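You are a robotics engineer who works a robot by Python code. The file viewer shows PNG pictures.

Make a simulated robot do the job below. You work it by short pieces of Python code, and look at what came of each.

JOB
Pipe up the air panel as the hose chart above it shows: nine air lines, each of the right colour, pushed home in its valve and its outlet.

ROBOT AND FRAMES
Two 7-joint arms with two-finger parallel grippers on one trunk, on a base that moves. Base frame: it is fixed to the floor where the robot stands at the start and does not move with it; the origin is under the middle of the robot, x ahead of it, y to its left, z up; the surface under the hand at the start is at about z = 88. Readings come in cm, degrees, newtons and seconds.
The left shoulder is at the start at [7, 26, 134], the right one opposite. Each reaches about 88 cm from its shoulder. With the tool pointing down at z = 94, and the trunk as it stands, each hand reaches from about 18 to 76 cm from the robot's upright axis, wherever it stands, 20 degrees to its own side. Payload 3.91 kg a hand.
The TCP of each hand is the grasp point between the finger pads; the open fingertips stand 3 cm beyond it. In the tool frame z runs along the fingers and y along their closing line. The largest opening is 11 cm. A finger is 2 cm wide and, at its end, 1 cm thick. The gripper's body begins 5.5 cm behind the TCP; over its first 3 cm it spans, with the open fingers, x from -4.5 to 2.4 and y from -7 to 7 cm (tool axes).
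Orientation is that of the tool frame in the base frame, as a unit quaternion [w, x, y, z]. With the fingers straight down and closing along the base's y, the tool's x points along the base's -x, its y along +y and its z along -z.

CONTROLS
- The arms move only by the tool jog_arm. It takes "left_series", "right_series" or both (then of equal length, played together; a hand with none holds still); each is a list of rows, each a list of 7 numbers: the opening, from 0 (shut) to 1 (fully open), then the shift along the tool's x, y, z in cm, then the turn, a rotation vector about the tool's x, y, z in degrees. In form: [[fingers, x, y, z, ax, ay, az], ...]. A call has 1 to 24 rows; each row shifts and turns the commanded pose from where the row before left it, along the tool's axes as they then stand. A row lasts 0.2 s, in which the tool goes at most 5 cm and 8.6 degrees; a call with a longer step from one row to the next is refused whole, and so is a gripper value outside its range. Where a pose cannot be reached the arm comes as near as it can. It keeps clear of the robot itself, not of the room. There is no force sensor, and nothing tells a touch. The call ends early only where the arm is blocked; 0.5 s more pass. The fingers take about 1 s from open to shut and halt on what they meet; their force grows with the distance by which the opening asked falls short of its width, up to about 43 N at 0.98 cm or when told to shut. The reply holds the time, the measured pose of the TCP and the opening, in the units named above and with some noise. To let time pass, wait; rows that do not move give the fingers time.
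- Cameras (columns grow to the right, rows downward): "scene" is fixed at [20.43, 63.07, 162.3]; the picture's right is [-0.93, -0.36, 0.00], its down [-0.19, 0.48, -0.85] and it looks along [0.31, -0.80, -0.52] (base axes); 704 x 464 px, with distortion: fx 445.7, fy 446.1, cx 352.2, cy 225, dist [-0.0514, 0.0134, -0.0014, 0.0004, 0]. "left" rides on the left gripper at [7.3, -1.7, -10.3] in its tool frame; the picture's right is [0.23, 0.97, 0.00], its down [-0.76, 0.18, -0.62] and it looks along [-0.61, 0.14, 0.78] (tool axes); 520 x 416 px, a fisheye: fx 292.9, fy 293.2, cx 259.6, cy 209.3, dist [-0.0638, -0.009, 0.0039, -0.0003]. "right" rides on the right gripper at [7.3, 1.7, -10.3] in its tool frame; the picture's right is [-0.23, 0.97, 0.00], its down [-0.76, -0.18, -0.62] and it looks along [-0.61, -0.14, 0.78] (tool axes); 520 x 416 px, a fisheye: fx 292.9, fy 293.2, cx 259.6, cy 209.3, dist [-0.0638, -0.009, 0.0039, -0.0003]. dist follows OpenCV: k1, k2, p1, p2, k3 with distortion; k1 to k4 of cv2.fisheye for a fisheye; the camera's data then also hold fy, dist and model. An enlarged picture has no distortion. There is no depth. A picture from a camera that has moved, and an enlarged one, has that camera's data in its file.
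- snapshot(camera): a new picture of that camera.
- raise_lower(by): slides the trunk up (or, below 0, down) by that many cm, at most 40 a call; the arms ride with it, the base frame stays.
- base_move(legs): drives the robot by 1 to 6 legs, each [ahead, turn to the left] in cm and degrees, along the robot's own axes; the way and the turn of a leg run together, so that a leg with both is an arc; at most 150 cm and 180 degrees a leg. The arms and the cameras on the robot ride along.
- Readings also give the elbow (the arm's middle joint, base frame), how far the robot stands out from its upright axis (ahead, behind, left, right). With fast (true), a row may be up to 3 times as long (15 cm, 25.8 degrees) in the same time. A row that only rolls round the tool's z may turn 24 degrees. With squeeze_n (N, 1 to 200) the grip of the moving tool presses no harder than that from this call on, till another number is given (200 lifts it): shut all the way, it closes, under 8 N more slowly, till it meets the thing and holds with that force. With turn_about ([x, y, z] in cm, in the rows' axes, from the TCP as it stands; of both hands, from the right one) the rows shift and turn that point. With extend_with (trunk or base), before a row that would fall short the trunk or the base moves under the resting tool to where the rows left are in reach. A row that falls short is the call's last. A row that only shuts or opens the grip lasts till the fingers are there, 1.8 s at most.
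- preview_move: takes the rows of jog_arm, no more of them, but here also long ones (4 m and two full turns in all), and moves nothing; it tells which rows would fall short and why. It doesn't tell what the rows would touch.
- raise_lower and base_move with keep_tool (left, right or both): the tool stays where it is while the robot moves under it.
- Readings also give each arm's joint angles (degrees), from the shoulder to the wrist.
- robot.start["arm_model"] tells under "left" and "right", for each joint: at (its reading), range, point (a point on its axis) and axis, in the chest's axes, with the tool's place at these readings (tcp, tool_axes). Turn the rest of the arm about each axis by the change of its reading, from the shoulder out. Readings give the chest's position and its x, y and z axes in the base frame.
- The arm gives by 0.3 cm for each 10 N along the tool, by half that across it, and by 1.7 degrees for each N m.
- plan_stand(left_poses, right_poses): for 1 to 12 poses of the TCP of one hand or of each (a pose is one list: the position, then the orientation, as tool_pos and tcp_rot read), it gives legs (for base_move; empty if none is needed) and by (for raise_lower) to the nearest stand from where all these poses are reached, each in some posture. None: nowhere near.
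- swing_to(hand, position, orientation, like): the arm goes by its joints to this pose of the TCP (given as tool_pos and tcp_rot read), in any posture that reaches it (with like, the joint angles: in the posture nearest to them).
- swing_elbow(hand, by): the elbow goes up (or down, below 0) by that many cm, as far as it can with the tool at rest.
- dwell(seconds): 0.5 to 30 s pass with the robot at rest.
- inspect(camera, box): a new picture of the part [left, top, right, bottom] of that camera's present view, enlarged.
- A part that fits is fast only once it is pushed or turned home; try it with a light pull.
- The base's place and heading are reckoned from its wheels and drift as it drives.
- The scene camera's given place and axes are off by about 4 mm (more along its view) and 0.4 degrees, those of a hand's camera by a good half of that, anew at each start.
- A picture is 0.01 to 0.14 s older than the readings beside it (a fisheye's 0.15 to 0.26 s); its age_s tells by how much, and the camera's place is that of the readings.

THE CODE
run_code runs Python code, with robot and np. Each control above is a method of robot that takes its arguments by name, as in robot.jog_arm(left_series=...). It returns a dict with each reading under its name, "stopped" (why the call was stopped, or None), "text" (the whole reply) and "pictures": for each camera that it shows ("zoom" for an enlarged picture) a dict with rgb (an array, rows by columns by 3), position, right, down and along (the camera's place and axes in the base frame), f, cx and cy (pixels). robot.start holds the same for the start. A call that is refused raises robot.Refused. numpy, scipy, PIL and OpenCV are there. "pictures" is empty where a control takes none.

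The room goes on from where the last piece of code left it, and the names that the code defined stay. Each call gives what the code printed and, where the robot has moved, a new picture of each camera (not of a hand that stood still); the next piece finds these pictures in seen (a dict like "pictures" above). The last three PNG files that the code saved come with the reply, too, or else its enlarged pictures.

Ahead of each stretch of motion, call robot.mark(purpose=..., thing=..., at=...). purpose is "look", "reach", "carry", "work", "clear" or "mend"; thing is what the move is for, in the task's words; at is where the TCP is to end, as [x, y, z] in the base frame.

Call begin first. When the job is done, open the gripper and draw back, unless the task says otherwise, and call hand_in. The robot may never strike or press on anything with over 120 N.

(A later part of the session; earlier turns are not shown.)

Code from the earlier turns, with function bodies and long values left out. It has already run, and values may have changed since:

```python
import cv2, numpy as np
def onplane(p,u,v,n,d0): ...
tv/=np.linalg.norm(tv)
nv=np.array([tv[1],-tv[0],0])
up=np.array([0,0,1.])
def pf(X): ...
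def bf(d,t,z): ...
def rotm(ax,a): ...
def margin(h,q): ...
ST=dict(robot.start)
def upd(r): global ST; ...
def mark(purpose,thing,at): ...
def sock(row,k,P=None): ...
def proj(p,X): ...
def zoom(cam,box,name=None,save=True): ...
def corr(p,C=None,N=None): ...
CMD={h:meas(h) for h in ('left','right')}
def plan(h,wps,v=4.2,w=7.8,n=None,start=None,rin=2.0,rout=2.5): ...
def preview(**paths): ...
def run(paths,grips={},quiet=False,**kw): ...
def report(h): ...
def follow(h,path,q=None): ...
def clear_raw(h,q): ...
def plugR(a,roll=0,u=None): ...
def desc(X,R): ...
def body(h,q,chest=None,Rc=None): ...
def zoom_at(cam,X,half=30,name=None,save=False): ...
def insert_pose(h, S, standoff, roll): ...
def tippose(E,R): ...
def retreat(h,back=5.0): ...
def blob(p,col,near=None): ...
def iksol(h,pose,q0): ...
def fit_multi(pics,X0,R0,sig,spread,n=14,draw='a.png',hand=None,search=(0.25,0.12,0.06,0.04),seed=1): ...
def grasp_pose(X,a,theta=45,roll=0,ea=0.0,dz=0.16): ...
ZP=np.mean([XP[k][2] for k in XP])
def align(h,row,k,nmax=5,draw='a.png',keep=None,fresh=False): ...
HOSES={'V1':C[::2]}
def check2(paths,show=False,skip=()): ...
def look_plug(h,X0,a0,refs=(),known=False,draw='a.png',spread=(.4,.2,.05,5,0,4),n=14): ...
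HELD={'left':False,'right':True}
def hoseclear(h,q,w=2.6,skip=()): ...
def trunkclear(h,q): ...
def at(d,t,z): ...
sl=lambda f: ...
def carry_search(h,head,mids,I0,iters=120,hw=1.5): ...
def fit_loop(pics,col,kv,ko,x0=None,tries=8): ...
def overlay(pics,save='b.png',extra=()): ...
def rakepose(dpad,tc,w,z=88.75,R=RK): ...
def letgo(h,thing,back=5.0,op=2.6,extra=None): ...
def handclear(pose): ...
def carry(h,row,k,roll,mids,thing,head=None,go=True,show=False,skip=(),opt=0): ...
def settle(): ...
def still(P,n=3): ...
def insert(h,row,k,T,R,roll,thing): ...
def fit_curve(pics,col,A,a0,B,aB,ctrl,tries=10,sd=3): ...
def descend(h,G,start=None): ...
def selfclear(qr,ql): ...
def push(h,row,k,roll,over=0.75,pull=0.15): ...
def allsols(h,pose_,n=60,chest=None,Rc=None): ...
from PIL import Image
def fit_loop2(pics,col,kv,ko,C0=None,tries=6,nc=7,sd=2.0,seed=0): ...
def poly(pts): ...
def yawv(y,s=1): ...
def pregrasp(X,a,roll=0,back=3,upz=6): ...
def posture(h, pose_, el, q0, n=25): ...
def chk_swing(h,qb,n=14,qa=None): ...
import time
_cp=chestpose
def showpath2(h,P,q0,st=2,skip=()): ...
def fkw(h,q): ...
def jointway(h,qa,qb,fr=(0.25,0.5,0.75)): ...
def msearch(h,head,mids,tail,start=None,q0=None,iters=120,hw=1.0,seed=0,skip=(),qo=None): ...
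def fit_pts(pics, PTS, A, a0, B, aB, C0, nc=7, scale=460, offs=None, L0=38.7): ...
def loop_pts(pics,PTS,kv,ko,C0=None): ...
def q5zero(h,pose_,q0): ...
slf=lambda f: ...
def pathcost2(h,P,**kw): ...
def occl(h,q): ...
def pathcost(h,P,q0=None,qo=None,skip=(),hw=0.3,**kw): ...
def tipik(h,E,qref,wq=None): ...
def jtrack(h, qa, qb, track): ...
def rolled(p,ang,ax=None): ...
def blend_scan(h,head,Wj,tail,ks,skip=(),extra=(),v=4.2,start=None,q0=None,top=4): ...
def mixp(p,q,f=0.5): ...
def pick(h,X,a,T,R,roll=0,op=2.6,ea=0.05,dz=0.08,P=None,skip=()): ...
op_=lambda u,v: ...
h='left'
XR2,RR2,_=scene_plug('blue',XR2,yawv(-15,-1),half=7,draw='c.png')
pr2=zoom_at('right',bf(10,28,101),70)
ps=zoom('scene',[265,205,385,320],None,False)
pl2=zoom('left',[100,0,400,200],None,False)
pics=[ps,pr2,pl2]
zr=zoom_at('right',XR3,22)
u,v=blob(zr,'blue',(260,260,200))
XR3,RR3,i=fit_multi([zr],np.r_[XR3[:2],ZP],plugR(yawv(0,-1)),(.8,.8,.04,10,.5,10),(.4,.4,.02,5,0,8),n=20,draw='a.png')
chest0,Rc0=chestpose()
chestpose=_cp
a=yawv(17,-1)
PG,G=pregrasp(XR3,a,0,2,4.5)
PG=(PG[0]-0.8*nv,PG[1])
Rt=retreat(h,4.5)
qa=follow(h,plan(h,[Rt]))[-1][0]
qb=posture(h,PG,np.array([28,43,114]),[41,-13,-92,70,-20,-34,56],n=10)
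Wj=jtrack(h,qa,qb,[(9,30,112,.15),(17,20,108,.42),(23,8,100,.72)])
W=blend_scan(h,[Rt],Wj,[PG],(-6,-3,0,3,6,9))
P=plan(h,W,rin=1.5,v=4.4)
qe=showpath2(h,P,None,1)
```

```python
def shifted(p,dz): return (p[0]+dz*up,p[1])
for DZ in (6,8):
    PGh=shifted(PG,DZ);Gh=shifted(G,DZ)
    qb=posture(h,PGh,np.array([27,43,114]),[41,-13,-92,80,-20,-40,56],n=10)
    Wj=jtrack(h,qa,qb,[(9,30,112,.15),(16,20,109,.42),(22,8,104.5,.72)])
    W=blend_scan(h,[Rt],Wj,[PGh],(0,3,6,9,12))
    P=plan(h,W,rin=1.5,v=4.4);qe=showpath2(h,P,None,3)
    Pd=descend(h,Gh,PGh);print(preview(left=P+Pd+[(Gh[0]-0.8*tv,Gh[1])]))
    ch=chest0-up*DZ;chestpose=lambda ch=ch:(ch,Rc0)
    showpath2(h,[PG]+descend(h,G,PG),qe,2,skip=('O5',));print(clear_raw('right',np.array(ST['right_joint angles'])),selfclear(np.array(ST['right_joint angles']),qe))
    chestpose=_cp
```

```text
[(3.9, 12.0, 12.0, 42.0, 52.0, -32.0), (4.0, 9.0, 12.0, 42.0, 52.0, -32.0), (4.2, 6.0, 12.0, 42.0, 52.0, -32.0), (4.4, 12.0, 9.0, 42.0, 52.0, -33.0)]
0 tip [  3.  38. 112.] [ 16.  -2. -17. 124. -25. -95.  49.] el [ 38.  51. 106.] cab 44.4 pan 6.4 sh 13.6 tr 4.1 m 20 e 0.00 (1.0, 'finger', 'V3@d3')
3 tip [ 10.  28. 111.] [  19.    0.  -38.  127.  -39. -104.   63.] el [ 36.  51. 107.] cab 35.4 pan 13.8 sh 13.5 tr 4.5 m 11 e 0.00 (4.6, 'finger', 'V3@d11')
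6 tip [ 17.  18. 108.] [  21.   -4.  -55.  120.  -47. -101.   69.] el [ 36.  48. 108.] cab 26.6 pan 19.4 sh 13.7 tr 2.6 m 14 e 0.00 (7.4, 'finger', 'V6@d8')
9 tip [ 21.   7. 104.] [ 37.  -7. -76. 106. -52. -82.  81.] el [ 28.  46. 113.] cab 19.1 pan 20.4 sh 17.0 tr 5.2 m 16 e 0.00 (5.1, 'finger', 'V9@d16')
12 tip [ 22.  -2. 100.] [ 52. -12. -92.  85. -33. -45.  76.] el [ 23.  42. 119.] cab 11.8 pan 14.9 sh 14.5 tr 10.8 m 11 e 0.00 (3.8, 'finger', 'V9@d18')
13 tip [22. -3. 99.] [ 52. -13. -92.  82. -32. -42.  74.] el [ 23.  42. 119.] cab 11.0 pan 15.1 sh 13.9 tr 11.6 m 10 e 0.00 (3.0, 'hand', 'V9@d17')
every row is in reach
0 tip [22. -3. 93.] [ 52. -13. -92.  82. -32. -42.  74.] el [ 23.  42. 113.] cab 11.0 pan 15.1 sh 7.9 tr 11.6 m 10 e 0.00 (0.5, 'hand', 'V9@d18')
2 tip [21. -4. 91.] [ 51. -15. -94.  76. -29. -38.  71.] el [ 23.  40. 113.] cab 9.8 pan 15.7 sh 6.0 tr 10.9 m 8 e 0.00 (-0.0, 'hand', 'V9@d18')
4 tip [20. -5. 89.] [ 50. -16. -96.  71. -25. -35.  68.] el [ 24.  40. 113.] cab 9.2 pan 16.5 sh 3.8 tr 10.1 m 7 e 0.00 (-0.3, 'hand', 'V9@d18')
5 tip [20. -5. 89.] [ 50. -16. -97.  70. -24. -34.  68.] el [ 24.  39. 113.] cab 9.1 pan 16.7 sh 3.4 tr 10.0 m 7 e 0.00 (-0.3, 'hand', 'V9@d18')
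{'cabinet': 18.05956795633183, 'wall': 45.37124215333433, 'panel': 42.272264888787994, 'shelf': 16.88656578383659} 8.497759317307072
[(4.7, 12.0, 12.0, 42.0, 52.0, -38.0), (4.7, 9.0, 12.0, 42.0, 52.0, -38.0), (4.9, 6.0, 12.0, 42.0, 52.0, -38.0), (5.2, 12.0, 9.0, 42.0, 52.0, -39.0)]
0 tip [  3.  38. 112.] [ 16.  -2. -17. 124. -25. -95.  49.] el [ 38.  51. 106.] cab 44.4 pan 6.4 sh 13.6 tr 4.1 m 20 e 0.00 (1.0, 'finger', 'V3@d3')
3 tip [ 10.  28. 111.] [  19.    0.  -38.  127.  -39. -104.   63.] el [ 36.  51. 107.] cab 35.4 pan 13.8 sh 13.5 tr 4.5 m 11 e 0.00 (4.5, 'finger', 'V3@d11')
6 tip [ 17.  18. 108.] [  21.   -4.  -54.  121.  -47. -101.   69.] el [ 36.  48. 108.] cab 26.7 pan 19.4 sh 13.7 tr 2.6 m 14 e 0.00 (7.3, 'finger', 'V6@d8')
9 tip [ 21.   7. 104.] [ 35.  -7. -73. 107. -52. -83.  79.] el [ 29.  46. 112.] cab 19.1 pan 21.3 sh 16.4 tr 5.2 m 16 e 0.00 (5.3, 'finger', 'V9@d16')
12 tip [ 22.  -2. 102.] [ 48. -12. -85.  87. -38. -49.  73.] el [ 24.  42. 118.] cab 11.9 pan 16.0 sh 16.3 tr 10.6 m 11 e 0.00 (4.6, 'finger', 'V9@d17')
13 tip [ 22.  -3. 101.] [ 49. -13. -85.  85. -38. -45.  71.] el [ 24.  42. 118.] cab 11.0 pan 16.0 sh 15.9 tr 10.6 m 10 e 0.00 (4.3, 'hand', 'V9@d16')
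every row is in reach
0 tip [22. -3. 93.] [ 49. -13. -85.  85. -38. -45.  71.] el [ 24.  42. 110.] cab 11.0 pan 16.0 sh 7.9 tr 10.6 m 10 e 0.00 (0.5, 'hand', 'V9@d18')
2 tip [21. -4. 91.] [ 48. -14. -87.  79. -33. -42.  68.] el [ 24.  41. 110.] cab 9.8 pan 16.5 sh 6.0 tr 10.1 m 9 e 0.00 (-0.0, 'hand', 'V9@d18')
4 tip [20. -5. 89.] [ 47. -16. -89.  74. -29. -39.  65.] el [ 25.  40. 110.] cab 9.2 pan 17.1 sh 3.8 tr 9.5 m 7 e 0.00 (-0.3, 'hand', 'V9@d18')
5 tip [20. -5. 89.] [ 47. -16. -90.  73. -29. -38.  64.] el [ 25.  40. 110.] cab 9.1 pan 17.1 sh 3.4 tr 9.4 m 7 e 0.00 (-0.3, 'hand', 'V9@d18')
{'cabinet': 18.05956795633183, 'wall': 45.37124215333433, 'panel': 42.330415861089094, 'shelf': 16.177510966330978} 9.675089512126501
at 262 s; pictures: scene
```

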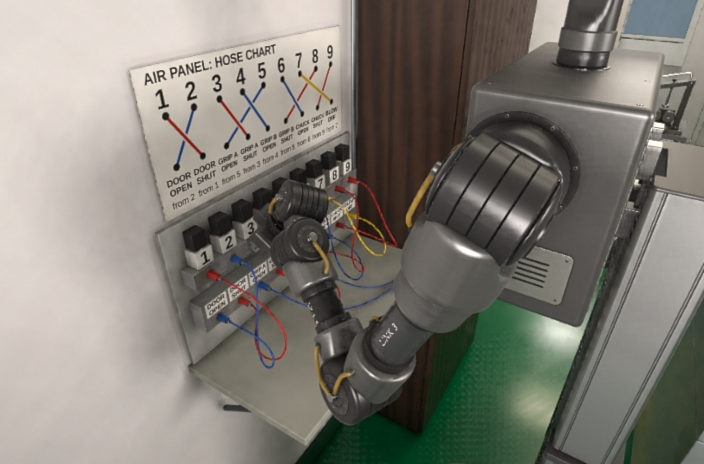

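```python
DZ=6.5;PGh=shifted(PG,DZ)
qb=posture(h,PGh,np.array([27,43,114]),[41,-13,-92,80,-20,-40,56],n=10)
Wj=jtrack(h,qa,qb,[(9,30,112,.15),(16,20,109,.42),(22,8,104.5,.72)])
W=[Rt]+[rolled(p,a_) for p,a_ in zip(Wj,(12,12,12))]+[PGh];P=plan(h,W,rin=1.5,v=4.4)
if check2({h:P}):
    mark('reach','free plug of the blue air line from GRIP B OPEN',PG[0])
    r=run({h:[CMD[h]]+P},{h:2.8/11})
    if not r.get('stopped'):
        r=upd(robot.raise_lower(by=-DZ));print(r['stopped'])
        for hh in CMD: CMD[hh]=shifted(CMD[hh],-DZ);report(hh)
        settle();time.sleep(1)
        X,Rp,T,R=look_plug(h,XR3,RR3[:,0],refs=('R2',),known=False);print(pf(X),pf(XR3))
```

```text
left 14 rows {'cab': 11.0, 'panel': 6.4, 'shelf': 13.5, 'trunk': 2.6, 'margin': 10.1, 'err': 0.0} hose (1.0, 'finger', 'V3@d3') row 1 end q [ 51. -13. -91.  83. -34. -43.  74.] elbow [ 23.  42. 119.]
arm to arm 8.7 | every row is in reach
left t 265.9 tip [21.64 -3.12 99.81] err d,t,z [ 0.07 -0.09 -0.08] rot [-0.24  0.01  0.31] w 2.86 q [49.0, -13.0, -89.0, 82.4, -33.6, -43.4, 70.4] elbow [ 24.  42. 118.] chest z 141.95
None
left t 267.3 tip [21.62 -3.13 93.47] err d,t,z [ 0.05 -0.1   0.08] rot [-0.17 -0.13  0.3 ] w 2.86 q [49.1, -12.9, -88.7, 82.4, -33.7, -43.4, 70.3] elbow [ 24.  42. 112.] chest z 135.63
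right t 267.3 tip [36.54  3.85 92.49] err d,t,z [ 0.04 -0.15 -0.02] rot [-0.1  -0.09  0.24] w 2.64 q [-27.0, 51.7, -77.9, 123.6, 64.4, 9.8, 11.1] elbow [ 63. -26. 112.] chest z 135.63
refs 0 0 nu [0. 0. 0. 0. 0. 0.] worst 0 | plug [19.97 -5.23 88.65] yaw(from +t toward the panel) 179.8 pitch 0.2 roll 0.4 75 64 | tool-cmd [-0.08 -0.17 -0.06]
[19.97 -5.23 88.65] [20.2  -4.94 88.72]
at 268 s; pictures: scene, right, left, a.png
```

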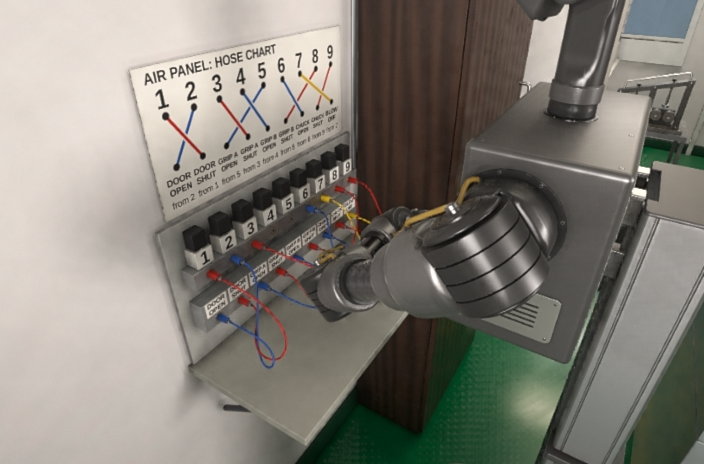

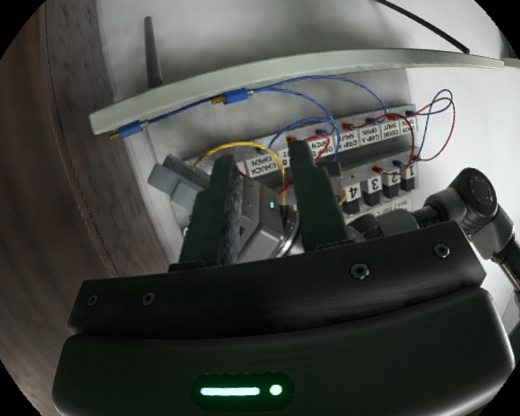

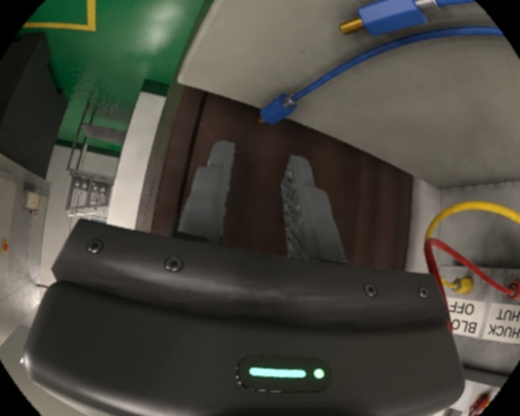

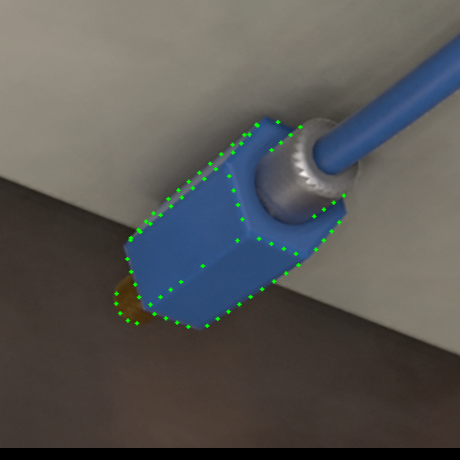

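```python
ok=pick(h,X,yawv(15,-1),T,R,op=2.9,ea=0.0,dz=0.06,skip=('O5',));print(ok)
if ok:
    for roll_ in (-15,-20,-25,-30):
        I=insert_pose(h,sock('V',4),1.5,roll_);q=q5zero(h,I,[20,10,-40,120,0,-85,50])
        print(roll_,q.round(0),pf(body(h,q)[5][1]).round(0),round(trunkclear(h,q),1),round(margin(h,q)),hoseclear(h,q,skip=('O5',)))
```

```text
left 5 rows {'cab': 9.1, 'panel': 16.2, 'shelf': 3.3, 'trunk': 9.5, 'margin': 6.8, 'err': 0.0} hose (-0.7, 'hand', 'V9@d18') row 4 end q [ 48. -16. -92.  69. -27. -33.  63.] elbow [ 25.  40. 112.]
arm to arm 8.7 | every row is in reach
left t 269.8 tip [20.19 -5.18 88.83] err d,t,z [ 0.12 -0.13  0.07] rot [-0.03 -0.16  0.09] w 1.33 q [47.4, -16.3, -91.9, 68.6, -26.7, -33.2, 62.1] elbow [ 25.  39. 112.] chest z 135.64
in hand: centre from fingertip (along,side,up) [ 0.1  -0.   -0.09] rot(roll,pitch,yaw) [3.93 0.32 1.29] 43 41
True
-15 [  29.    5.  -42.  125.    0. -101.   50.] [ 31.  55. 104.] 8.9 14 (3.3, 'finger', 'V3@d8')
-20 [ 24.   3. -36. 126.  -0. -98.  47.] [ 33.  53. 102.] 6.7 17 (3.1, 'finger', 'V3@d8')
-25 [ 19.  -2. -29. 127.   0. -95.  41.] [ 36.  50. 101.] 3.7 17 (2.9, 'finger', 'V3@d8')
-30 [ 14. -10. -21. 127.  -0. -92.  32.] [ 39.  46. 100.] 0.4 13 (2.6, 'finger', 'V3@d8')
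at 270 s; pictures: scene, left, a.png
```

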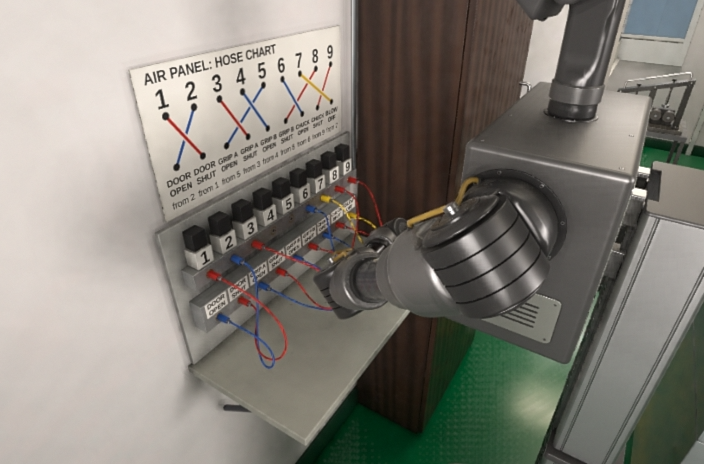

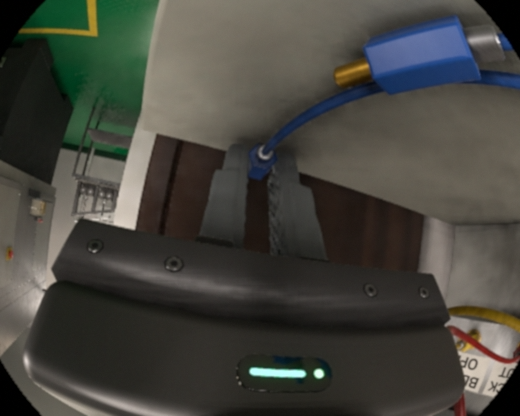

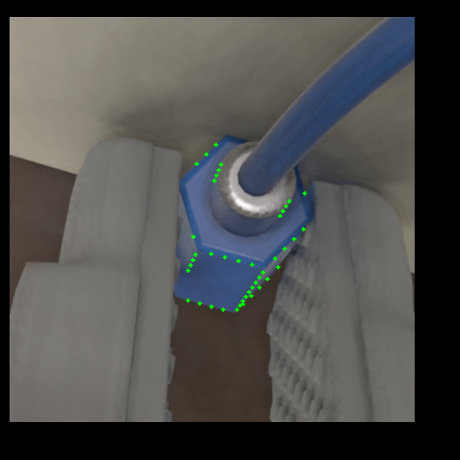

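```python
z1=zoom_at('left',XR2,95);z2=zoom_at('right',XR2,35)
q_=corr(z1);im=z1['rgb'].copy()
for dd in (1.0,1.5,2.0):
    for tt in np.arange(-3,3.1,0.5): cv2.circle(im,tuple(np.round(proj(q_,np.r_[(XR2+nv*dd+tv*tt)[:2],88.22])[0]).astype(int)),2,(0,255,0),-1)
Image.fromarray(np.hstack([cv2.resize(im,(700,700)),cv2.resize(z2['rgb'],(700,700))])).save('a.png')
roll=-21;I0=insert_pose(h,sock('V',4),2.5,roll);Iin=insert_pose(h,sock('V',4),-1.8,roll)
T0,R0=CMD[h];E0=T0+3*R0[:,2]
Hd=tippose(E0+4.5*up+0.8*tv-0.4*nv,rotm(up,np.radians(3))@R0)
qa=follow(h,plan(h,[Hd]))[-1][0];qb=q5zero(h,I0,[21,3,-38,124,0,-93,48])
Wj=jtrack(h,qa,qb,[(21.3,1,101,.22),(18,11,109,.52),(11,23,112,.82)])
Wc=blend_scan(h,[Hd],Wj,[I0],(0,4,8,12,16),skip=('O5',),extra=[Iin])
Pc=plan(h,Wc,v=4.4);showpath2(h,Pc+[Iin],None,1,skip=('O5',));print(check2({h:Pc+[Iin]},skip=('O5',)))
```

```text
[(9.4, 16.0, 8.0, 40.0, 55.0, 7.0), (9.5, 16.0, 12.0, 40.0, 56.0, 10.0), (9.7, 12.0, 16.0, 40.0, 55.0, 6.0), (9.7, 12.0, 4.0, 40.0, 52.0, -4.0)]
0 tip [20. -5. 90.] [ 48. -15. -90.  72. -29. -37.  65.] el [ 25.  40. 112.] cab 9.3 pan 16.9 sh 5.0 tr 9.7 m 8 e 0.00 (-0.5, 'hand', 'V9@d18')
1 tip [21. -3. 94.] [ 49. -13. -89.  82. -31. -47.  69.] el [ 24.  41. 112.] cab 10.5 pan 16.2 sh 8.3 tr 10.5 m 10 e 0.00 (0.3, 'hand', 'V9@d18')
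2 tip [21. -2. 97.] [ 50. -12. -91.  92. -29. -59.  70.] el [ 23.  42. 112.] cab 12.2 pan 15.5 sh 10.8 tr 8.4 m 11 e 0.00 (3.2, 'finger', 'V9@d17')
3 tip [ 21.   1. 101.] [ 52. -10. -93. 102. -26. -70.  72.] el [ 22.  44. 113.] cab 14.4 pan 14.6 sh 13.3 tr 6.0 m 13 e 0.00 (2.1, 'finger', 'V9@d18')
4 tip [ 20.   4. 104.] [ 51.  -7. -90. 109. -25. -79.  75.] el [ 22.  46. 112.] cab 16.9 pan 14.6 sh 15.7 tr 5.0 m 16 e 0.00 (2.6, 'finger', 'V9@d17')
5 tip [ 19.   7. 106.] [ 47.  -4. -84. 115. -26. -85.  75.] el [ 23.  47. 110.] cab 19.1 pan 15.7 sh 14.7 tr 5.0 m 19 e 0.00 (3.2, 'plug', 'V9')
6 tip [ 18.  10. 108.] [ 43.  -2. -78. 120. -25. -89.  74.] el [ 25.  49. 109.] cab 21.4 pan 17.2 sh 12.9 tr 5.5 m 21 e 0.00 (3.8, 'elbow', 'V1@d15')
7 tip [ 17.  13. 109.] [ 39.   1. -72. 124. -22. -93.  72.] el [ 26.  51. 107.] cab 24.1 pan 18.7 sh 11.3 tr 6.3 m 20 e 0.00 (4.5, 'elbow', 'V1@d16')
8 tip [ 15.  17. 110.] [ 36.   3. -66. 128. -19. -96.  69.] el [ 28.  52. 106.] cab 27.0 pan 18.0 sh 10.1 tr 7.6 m 16 e 0.00 (5.6, 'elbow', 'V1@d16')
9 tip [ 12.  21. 111.] [ 33.   5. -60. 130. -14. -97.  65.] el [ 29.  53. 105.] cab 30.1 pan 16.2 sh 9.2 tr 9.2 m 14 e 0.00 (3.7, 'plug', 'V6')
10 tip [ 10.  24. 111.] [ 30.   6. -53. 131.  -9. -98.  60.] el [ 30.  54. 104.] cab 33.1 pan 14.1 sh 8.5 tr 9.0 m 13 e 0.00 (4.5, 'plug', 'V6')
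11 tip [  7.  28. 111.] [ 27.   6. -46. 130.  -2. -98.  54.] el [ 32.  55. 103.] cab 36.2 pan 11.4 sh 8.0 tr 8.4 m 14 e 0.00 (5.4, 'hand', 'V3@d12')
12 tip [  6.  30. 110.] [ 25.   5. -41. 128.   2. -98.  49.] el [ 33.  54. 102.] cab 38.3 pan 9.5 sh 7.9 tr 7.8 m 16 e 0.00 (3.6, 'finger', 'V3@d9')
13 tip [  5.  31. 110.] [ 24.   5. -39. 128.   4. -98.  47.] el [ 33.  54. 102.] cab 39.1 pan 8.7 sh 7.8 tr 7.5 m 16 e 0.00 (2.9, 'finger', 'V3@d8')
14 tip [  1.  31. 110.] [ 25.   0. -33. 120.   7. -94.  37.] el [ 33.  52. 103.] cab 39.1 pan 4.4 sh 7.9 tr 6.0 m 21 e 0.00 (2.8, 'hand', 'V3@d8')
left 15 rows {'cab': 9.3, 'panel': 4.4, 'shelf': 5.0, 'trunk': 5.0, 'margin': 7.6, 'err': 0.0} hose (-0.5, 'hand', 'V9@d18') row 1 end q [ 25.   0. -33. 120.   7. -94.  37.] elbow [ 33.  52. 103.]
arm to arm 9.0 | every row is in reach
True
at 270 s; pictures: scene, a.png
```

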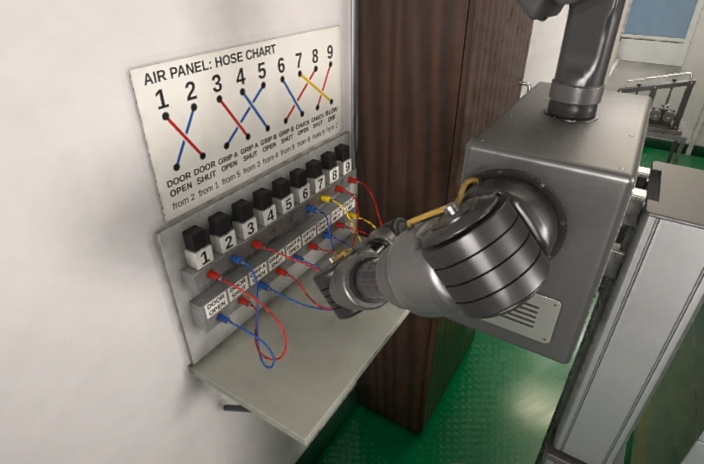

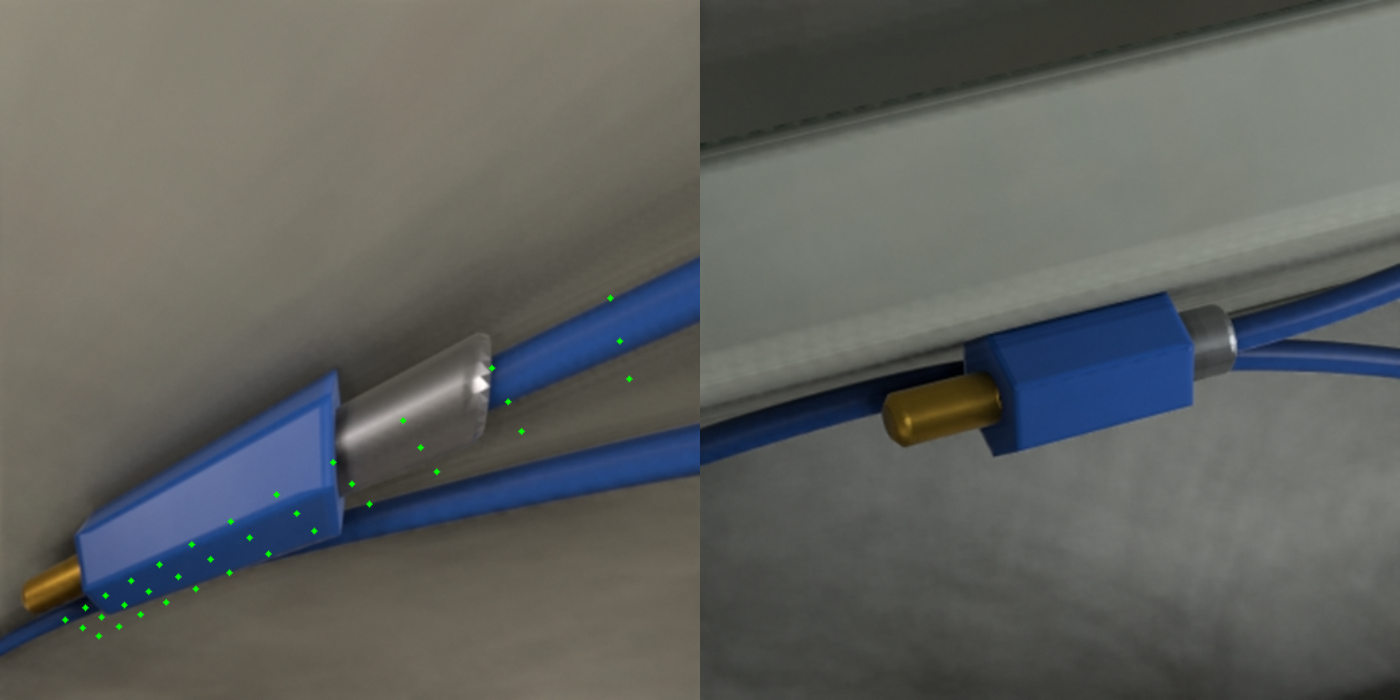

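```python
mark('carry','blue air line from GRIP B OPEN to valve 4',I0[0]);r=run({h:still(Pc)})
if not r.get('stopped'):
    time.sleep(3.2);T,R,e=align(h,'V',4);T,R,e=align(h,'V',4)
```

```text
left t 273.6 tip [  5.14  30.99 109.93] err d,t,z [ 0.09 -0.08 -0.17] rot [ 0.1  -0.13 -0.09] w 1.32 q [24.8, 4.9, -39.8, 127.9, 4.1, -98.3, 47.8] elbow [ 33.  55. 102.] chest z 135.43
in hand: centre from fingertip (along,side,up) [ 0.14 -0.   -0.11] rot(roll,pitch,yaw) [4.4  0.22 0.73] 43 41
['V5 0.93', 'target n=32 off(+0.03,-0.02)'] nu [-0.1   0.01 -0.03 -0.03  0.02 -0.  ] worst 0.5
tip-socket (d,t,z) [ 2.69 -0.11 -0.15] axis err (t,z) deg [-0.46  0.42]
in hand: centre from fingertip (along,side,up) [ 0.15  0.   -0.11] rot(roll,pitch,yaw) [4.42 0.2  0.74] 43 41
['V5 0.91', 'target n=32 off(+0.03,-0.02)'] nu [-0.1   0.01 -0.03 -0.03  0.02 -0.  ] worst 0.5
tip-socket (d,t,z) [ 2.68 -0.1  -0.15] axis err (t,z) deg [-0.44  0.43]
at 274 s; pictures: scene, left, a.png
```

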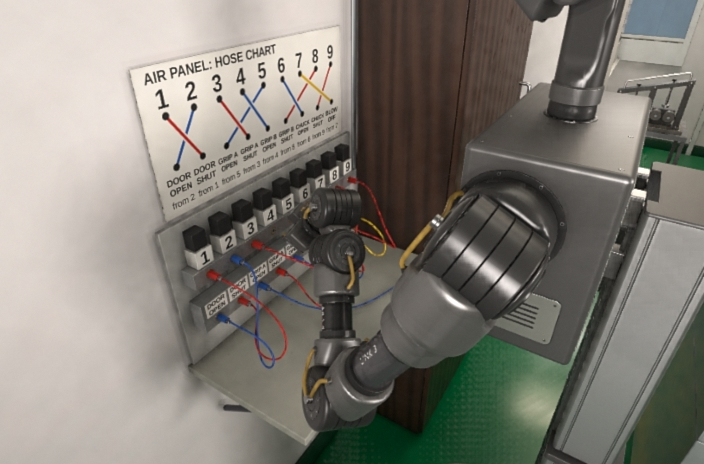

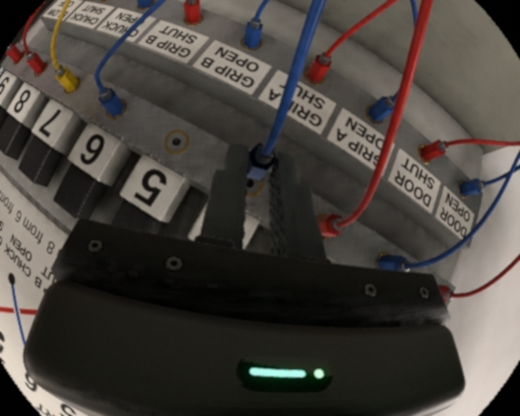

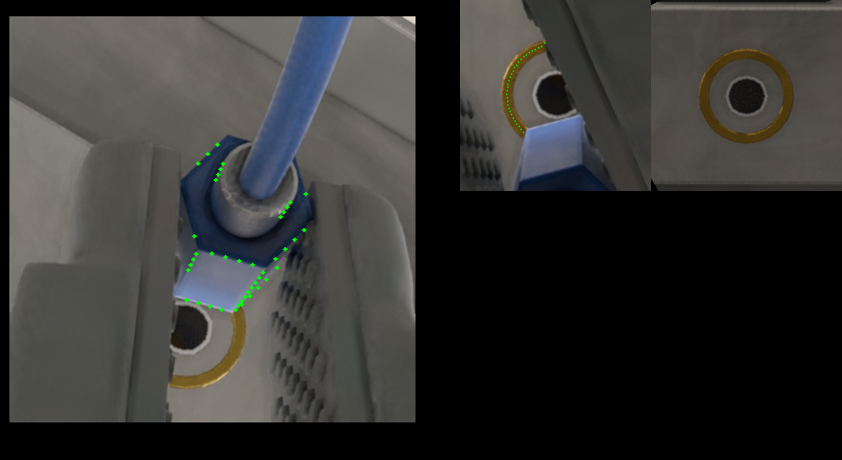

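```python
ok=insert(h,'V',4,T,R,roll,'blue air line into valve 4');print(ok)
time.sleep(2)
pr2=zoom_at('right',bf(12,26,99),75);ps=zoom('scene',[265,205,415,330],None,False);pl2=zoom('left',[100,0,400,200],None,False)
HOSES.pop('O5');pics=[ps,pr2,pl2];overlay(pics)
```

```text
left t 275.2 tip [  2.15  31.18 110.11] err d,t,z [ 0.27  0.02 -0.14] rot [-0.13  0.18 -0.07] w 1.32 q [25.5, 1.1, -35.0, 122.5, 6.6, -96.5, 40.5] elbow [ 33.  52. 102.] chest z 135.43
  tip-socket if no slip [-0.36  0.01 -0.01] from 2 sockets
left t 277.1 tip [  1.15  31.13 110.12] err d,t,z [-0.13 -0.05 -0.17] rot [-0.18  0.16 -0.08] w 1.32 q [25.8, 0.5, -34.0, 121.2, 6.8, -95.8, 39.2] elbow [ 32.  52. 103.] chest z 135.47
  tip-socket if no slip [-1.31  0.02 -0.01] from 2 sockets
  slip along 0.0 43 39 gap -0.06 gap by ring (0.01, 28)
True
at 277 s; pictures: scene, left, a.png, b.png
```

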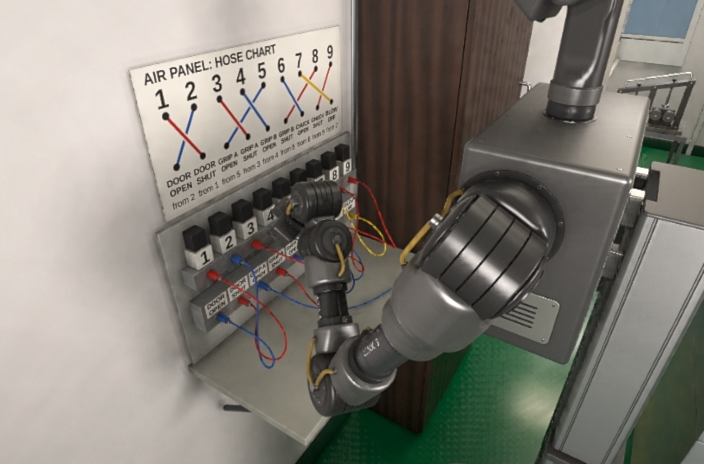

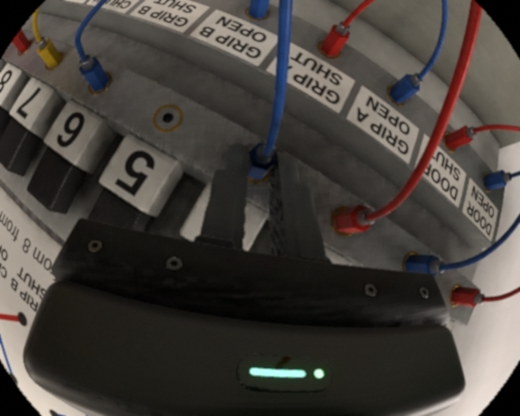

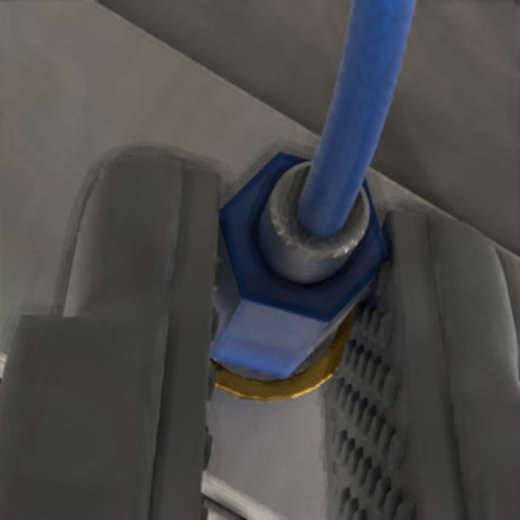

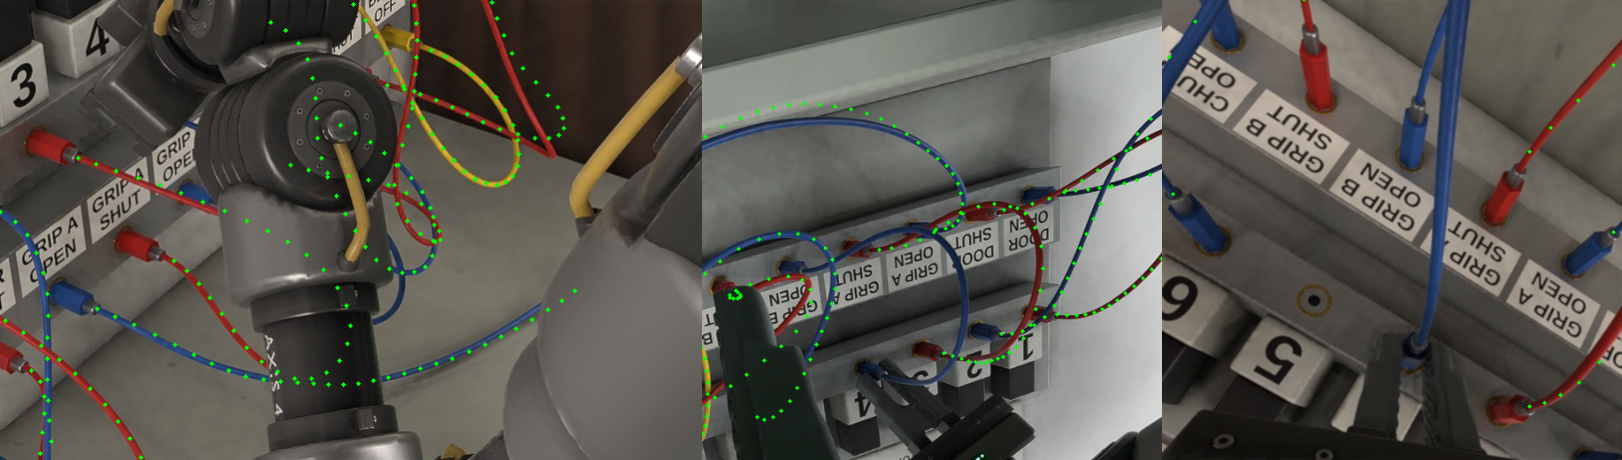

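```python
HELD[h]=False
HOSES['V4']=loop_pts(pics,[[(393,245),(402,280),(397,305),(378,321)],[(905,381),(935,380),(958,350),(966,305),(960,260),(942,233),(915,227),(875,240),(840,260)],[(1430,300),(1440,220),(1449,120),(1458,10),(1425,70),(1440,30)]],4,5)
overlay(pics)
zr=zoom_at('right',XR2,26)
XR2n,RR2n,i=fit_multi([zr],XR2,RR2,(.5,.5,.04,10,.5,10),(.3,.3,.02,5,0,6),n=14,draw='a.png');print(desc(XR2n,RR2n),i['n'],i['inl'],pf(XR2))
for yaw in (-5,0,5,10):
    G_=grasp_pose(XR2,yawv(yaw,-1))
    for el in ((28,50,107),(22,50,112)):
        q=posture(h,G_,np.array(el),[43,2,-84,87,-36,-31,52],n=6);print(yaw,q.round(0),pf(body(h,q)[5][1]).round(0),[(n_,)+hoseclear(h,q,skip=[k for k in HOSES if k!=n_])[:2] for n_ in ('V3','V4','V6','V8','V7')])
```

```text
0.16 [[3, 31, 110], [7, 31, 110], [11, 29, 109], [14, 28, 107], [17, 27, 105], [19, 27, 101], [17, 28, 98], [14, 28, 96], [10, 27, 97], [7, 25, 98]]
[21.34  6.24 88.64] yaw(from +t toward the panel) -168.3 pitch -0.3 roll 1.2 85 73 [21.43  6.11 88.64]
-5 [ 37.  -2. -67.  83. -54. -29.  39.] [ 27.  49. 106.] [('V3', -1.1, 'fore'), ('V4', -3.0, 'fore'), ('V6', 1.4, 'hand'), ('V8', 0.0, 'hand'), ('V7', 1.3, 'hand')]
-5 [ 51.   1. -89.  85. -39. -20.  54.] [ 22.  50. 111.] [('V3', 0.0, 'fore'), ('V4', -1.9, 'fore'), ('V6', 1.4, 'hand'), ('V8', 0.0, 'hand'), ('V7', 1.3, 'hand')]
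0 [ 37.  -0. -71.  86. -48. -32.  44.] [ 27.  50. 106.] [('V3', -0.3, 'fore'), ('V4', -2.1, 'fore'), ('V6', 2.0, 'hand'), ('V8', 0.6, 'hand'), ('V7', 1.7, 'hand')]
0 [ 52.   1. -93.  88. -34. -24.  59.] [ 21.  51. 112.] [('V3', 0.5, 'fore'), ('V4', -1.1, 'fore'), ('V6', 2.0, 'hand'), ('V8', 0.6, 'hand'), ('V7', 1.7, 'hand')]
5 [ 38.   1. -74.  89. -43. -35.  48.] [ 27.  51. 106.] [('V3', 0.6, 'fore'), ('V4', -1.1, 'fore'), ('V6', 2.6, 'hand'), ('V8', 1.5, 'hand'), ('V7', 2.3, 'hand')]
5 [ 52.   1. -95.  90. -31. -29.  63.] [ 21.  51. 112.] [('V3', 1.0, 'fore'), ('V4', -0.4, 'fore'), ('V6', 2.6, 'hand'), ('V8', 1.5, 'hand'), ('V7', 2.3, 'hand')]
10 [ 38.   1. -78.  91. -38. -39.  52.] [ 27.  51. 106.] [('V3', 1.3, 'fore'), ('V4', -0.2, 'fore'), ('V6', 3.4, 'hand'), ('V8', 2.4, 'hand'), ('V7', 2.8, 'hand')]
10 [ 52.   1. -98.  92. -27. -33.  67.] [ 21.  51. 112.] [('V3', 1.7, 'fore'), ('V4', 0.3, 'fore'), ('V6', 3.4, 'hand'), ('V8', 2.4, 'hand'), ('V7', 2.8, 'hand')]
at 277 s; pictures: b.png, a.png
```

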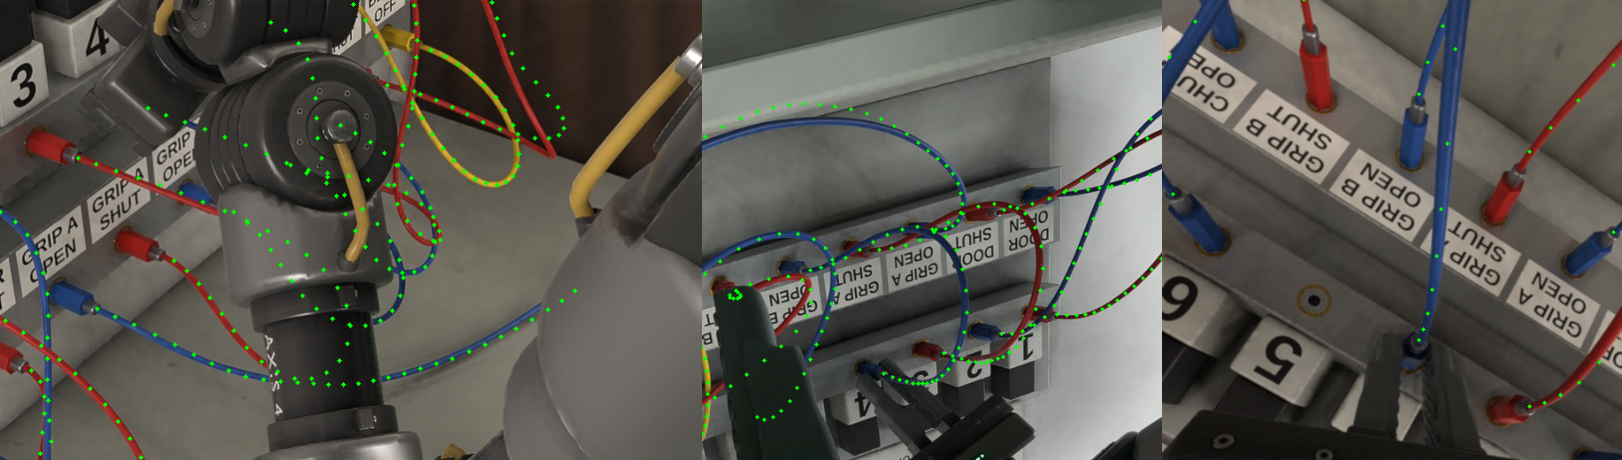

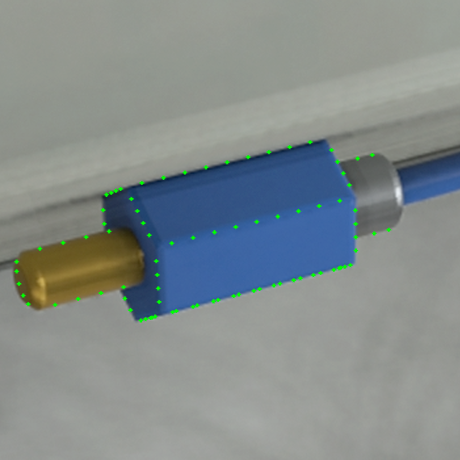

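```python
a=yawv(5,-1)
for rl in (-4,0,4):
    G_=grasp_pose(XR2,a,roll=rl);q=posture(h,G_,np.array((24,50,110)),[43,2,-84,87,-36,-31,52],n=5);print(rl,hoseclear(h,q,skip=('O3',)))
PG,G=pregrasp(XR2,a,4,2,4.5);PG=(PG[0]-0.8*nv,PG[1])
Rt=retreat(h,4.5);qa=follow(h,plan(h,[Rt]))[-1][0]
qb=posture(h,PG,np.array([23,52,111]),[48,5,-92,100,-30,-40,66],n=10);print(qb.round(0),hoseclear(h,qb))
Wj=jtrack(h,qa,qb,[(9,24,112.5,.15),(17,15,108,.42),(22.5,9.5,100,.75)])
W=blend_scan(h,[Rt],Wj,[PG],(0,4,8,12,16))
P=plan(h,W,rin=1.5,v=4.4);qe=showpath2(h,P,None,1);showpath2(h,descend(h,G,PG),qe,2,skip=('O3',));print(check2({h:P+descend(h,G,PG)}))
```

```text
-4 (-1.3, 'fore', 'V4@d16')
0 (-0.7, 'fore', 'V4@d17')
4 (0.0, 'fore', 'V4@d17')
[ 48.   4. -84. 102. -42. -40.  63.] (3.2, 'hand', 'V8@d15')
[(2.1, 16.0, 16.0, 43.0, 55.0, -3.0), (2.5, 12.0, 16.0, 44.0, 55.0, -4.0), (2.5, 8.0, 16.0, 45.0, 55.0, -6.0), (2.6, 4.0, 16.0, 46.0, 55.0, -9.0)]
0 tip [  3.  32. 112.] [  26.    1.  -35.  126.    7. -100.   40.] el [ 32.  52. 103.] cab 39.7 pan 6.6 sh 7.8 tr 6.6 m 15 e 0.00 (1.0, 'finger', 'V4@d4')
1 tip [  5.  30. 113.] [  29.    4.  -41.  130.    2. -103.   46.] el [ 31.  54. 103.] cab 38.2 pan 9.6 sh 8.1 tr 8.2 m 12 e 0.00 (1.9, 'finger', 'V4@d6')
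2 tip [  7.  28. 113.] [  32.    6.  -48.  130.   -4. -103.   52.] el [ 29.  55. 104.] cab 36.0 pan 11.3 sh 8.8 tr 9.6 m 12 e 0.00 (1.8, 'finger', 'V4@d6')
3 tip [  8.  26. 112.] [  35.    6.  -54.  130.  -10. -102.   58.] el [ 28.  55. 105.] cab 33.8 pan 12.9 sh 9.6 tr 10.7 m 13 e 0.00 (2.7, 'finger', 'V4@d8')
4 tip [ 10.  23. 112.] [  37.    7.  -60.  129.  -16. -101.   62.] el [ 27.  55. 106.] cab 31.7 pan 14.4 sh 10.4 tr 10.5 m 14 e 0.00 (4.3, 'finger', 'V4@d10')
5 tip [ 12.  20. 111.] [ 39.   6. -66. 129. -21. -99.  66.] el [ 26.  55. 107.] cab 29.8 pan 16.1 sh 11.1 tr 8.6 m 15 e 0.00 (5.2, 'finger', 'V6@d8')
6 tip [ 14.  18. 109.] [ 41.   6. -71. 128. -25. -95.  70.] el [ 25.  54. 108.] cab 28.1 pan 17.5 sh 11.9 tr 7.0 m 16 e 0.00 (5.3, 'elbow', 'V1@d16')
7 tip [ 16.  16. 108.] [ 44.   6. -77. 127. -30. -92.  75.] el [ 24.  54. 109.] cab 26.8 pan 16.3 sh 13.1 tr 5.8 m 17 e 0.00 (4.7, 'elbow', 'V1@d15')
8 tip [ 18.  14. 106.] [ 49.   5. -84. 125. -34. -87.  81.] el [ 22.  53. 111.] cab 25.8 pan 14.3 sh 15.2 tr 5.0 m 19 e 0.00 (4.2, 'elbow', 'V1@d14')
9 tip [ 20.  12. 104.] [ 58.   3. -94. 123. -37. -82.  91.] el [ 19.  52. 115.] cab 25.1 pan 11.1 sh 15.5 tr 4.7 m 21 e 0.00 (4.2, 'elbow', 'V1@d11')
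10 tip [ 21.  11. 102.] [  73.   -3. -112.  121.  -30.  -76.  101.] el [ 15.  48. 123.] cab 24.6 pan 8.1 sh 13.9 tr 4.7 m 20 e 0.00 (6.4, 'finger', 'V7@d13')
11 tip [ 22.  10. 100.] [  84.  -10. -127.  118.  -14.  -67.  101.] el [ 15.  44. 130.] cab 23.9 pan 10.1 sh 12.2 tr 5.5 m 13 e 0.00 (5.7, 'finger', 'V9@d17')
12 tip [22.  9. 98.] [  86.  -12. -132.  114.   -6.  -56.   98.] el [ 15.  43. 131.] cab 23.2 pan 10.8 sh 10.5 tr 7.5 m 11 e 0.00 (5.2, 'finger', 'V9@d18')
13 tip [22.  8. 95.] [  86.  -11. -133.  109.   -3.  -44.   96.] el [ 15.  44. 130.] cab 22.8 pan 10.5 sh 9.1 tr 10.1 m 12 e 0.00 (5.0, 'finger', 'V7@d15')
14 tip [22.  8. 94.] [  85.  -10. -134.  105.   -3.  -35.   96.] el [ 15.  44. 130.] cab 22.5 pan 10.3 sh 8.2 tr 11.9 m 13 e 0.00 (3.7, 'hand', 'V8@d16')
15 tip [22.  8. 93.] [  85.  -10. -134.  104.   -3.  -31.   95.] el [ 15.  44. 130.] cab 22.3 pan 10.1 sh 7.9 tr 12.7 m 13 e 0.00 (3.2, 'hand', 'V8@d15')
0 tip [22.  8. 93.] [  84.  -11. -135.  102.   -2.  -31.   95.] el [ 15.  44. 129.] cab 21.9 pan 10.0 sh 7.3 tr 12.9 m 12 e 0.00 (3.0, 'hand', 'V8@d15')
2 tip [22.  6. 90.] [  80.  -13. -136.   96.   -1.  -28.   93.] el [ 15.  43. 127.] cab 20.6 pan 9.5 sh 4.6 tr 13.7 m 10 e 0.00 (2.2, 'hand', 'V8@d15')
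4 tip [21.  6. 89.] [  79.  -13. -137.   93.   -0.  -27.   93.] el [ 16.  42. 126.] cab 20.3 pan 9.4 sh 3.4 tr 14.0 m 10 e 0.00 (1.6, 'fore', 'V4@d17')
left 21 rows {'cab': 20.3, 'panel': 6.6, 'shelf': 3.4, 'trunk': 4.7, 'margin': 10.0, 'err': 0.0} hose (0.2, 'finger', 'O3@d21') row 21 end q [  79.  -13. -137.   93.   -0.  -27.   93.] elbow [ 16.  42. 126.]
arm to arm 11.0 | every row is in reach
True
at 277 s; pictures: scene
```

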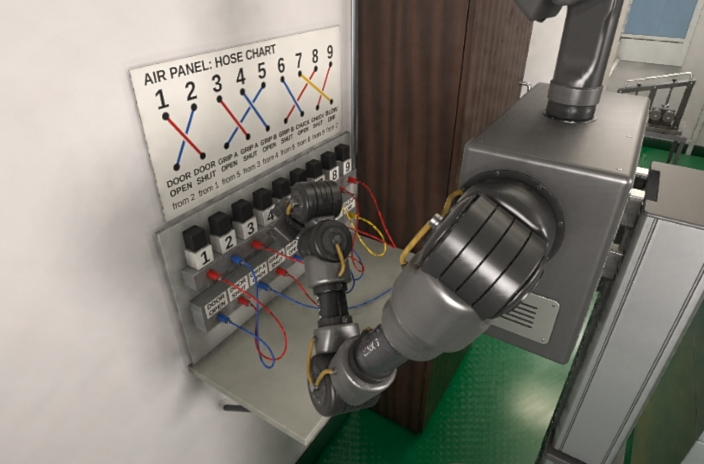

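```python
for k1,k2 in ((0,0),(0,4),(4,4),(4,8),(8,8)):
    W=[Rt]+[rolled(p,a_) for p,a_ in zip(Wj,np.linspace(k1,k2,3))]+[PG];P=plan(h,W,rin=1.5,v=4.4);F=follow(h,P+descend(h,G,PG))
    print(k1,k2,F[-1][0].round(0),pf(body(h,F[-1][0])[5][1]).round(0),'trunk',round(min(trunkclear(h,q) for q,_ in F),1),'m',round(min(margin(h,q) for q,_ in F)),min(hoseclear(h,q,skip=('O3',)) for q,_ in F[2:]))
for roll_ in (-15,-22,-28,-34):
    I=insert_pose(h,sock('V',5),1.5,roll_);q=q5zero(h,I,[30,10,-50,120,0,-85,60])
    print(roll_,q.round(0),pf(body(h,q)[5][1]).round(0),round(trunkclear(h,q),1),round(margin(h,q)),hoseclear(h,q,skip=('O3',)))
```

```text
0 0 [  6. -17. -30.  89. -54. -61.  -0.] [ 44.  41. 100.] trunk -1.4 m 2 (1.2, 'fore', 'V4@d19')
0 4 [ 24.  -3. -57.  90. -48. -47.  29.] [ 34.  49. 102.] trunk 3.5 m 13 (-0.4, 'fore', 'V4@d18')
4 4 [ 33.   0. -71.  91. -42. -41.  40.] [ 29.  51. 104.] trunk 6.6 m 13 (-0.4, 'fore', 'V4@d17')
4 8 [ 50.   2. -94.  92. -29. -33.  59.] [ 22.  51. 111.] trunk 6.2 m 13 (0.2, 'fore', 'V4@d17')
8 8 [  56.    1. -102.   92.  -25.  -31.   65.] [ 20.  50. 114.] trunk 6.1 m 13 (0.4, 'fore', 'V4@d17')
-15 [  37.    3.  -53.  118.   -0. -102.   63.] [ 27.  52. 106.] 10.1 13 (2.9, 'finger', 'V4@d7')
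-22 [ 32.   2. -48. 120.  -0. -97.  62.] [ 29.  52. 104.] 8.2 18 (2.6, 'finger', 'V4@d8')
-28 [ 27.   0. -43. 121.   0. -92.  59.] [ 32.  51. 103.] 6.1 23 (2.4, 'finger', 'V4@d8')
-34 [ 20.  -4. -36. 122.   0. -87.  53.] [ 36.  49. 101.] 3.0 19 (2.1, 'finger', 'V4@d8')
at 277 s; pictures: none, as the robot has not moved
```

```python
W=[Rt]+[rolled(p,a_) for p,a_ in zip(Wj,(7,7.5,8))]+[PG];P=plan(h,W,rin=1.5,v=4.4)
if check2({h:P}):
    mark('reach','free plug of the blue air line from GRIP A OPEN',PG[0])
    g=[2.5/11]*6+[3.1/11]*(len(P)+4-6)
    r=run({h:still([CMD[h]]+P)},{h:g})
    if not r.get('stopped'):
        time.sleep(3.2)
        X,Rp,T,R=look_plug(h,XR2,RR2[:,0],refs=(),known=True)
```

```text
left 15 rows {'cab': 22.3, 'panel': 6.6, 'shelf': 7.8, 'trunk': 6.1, 'margin': 12.8, 'err': 0.0} hose (1.0, 'finger', 'V4@d4') row 1 end q [ 58.   4. -98. 103. -32. -36.  71.] elbow [ 19.  52. 115.]
arm to arm 11.5 | every row is in reach
left t 281.3 tip [22.53  8.05 93.47] err d,t,z [ 0.12 -0.04  0.03] rot [-0.25 -0.08 -0.06] w 3.1 q [58.1, 3.6, -98.1, 102.4, -31.8, -36.1, 70.8] elbow [ 19.  52. 115.] chest z 135.43
refs 0 1 nu [-0.01  0.1  -0.23  0.05  0.   -0.  ] worst 0.4 | plug [21.43  6.11 88.64] yaw(from +t toward the panel) -166.1 pitch -0.3 roll 0.7 79 76 | tool-cmd [ 0.11 -0.04 -0.07]
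at 281 s; pictures: scene, left, a.png
```

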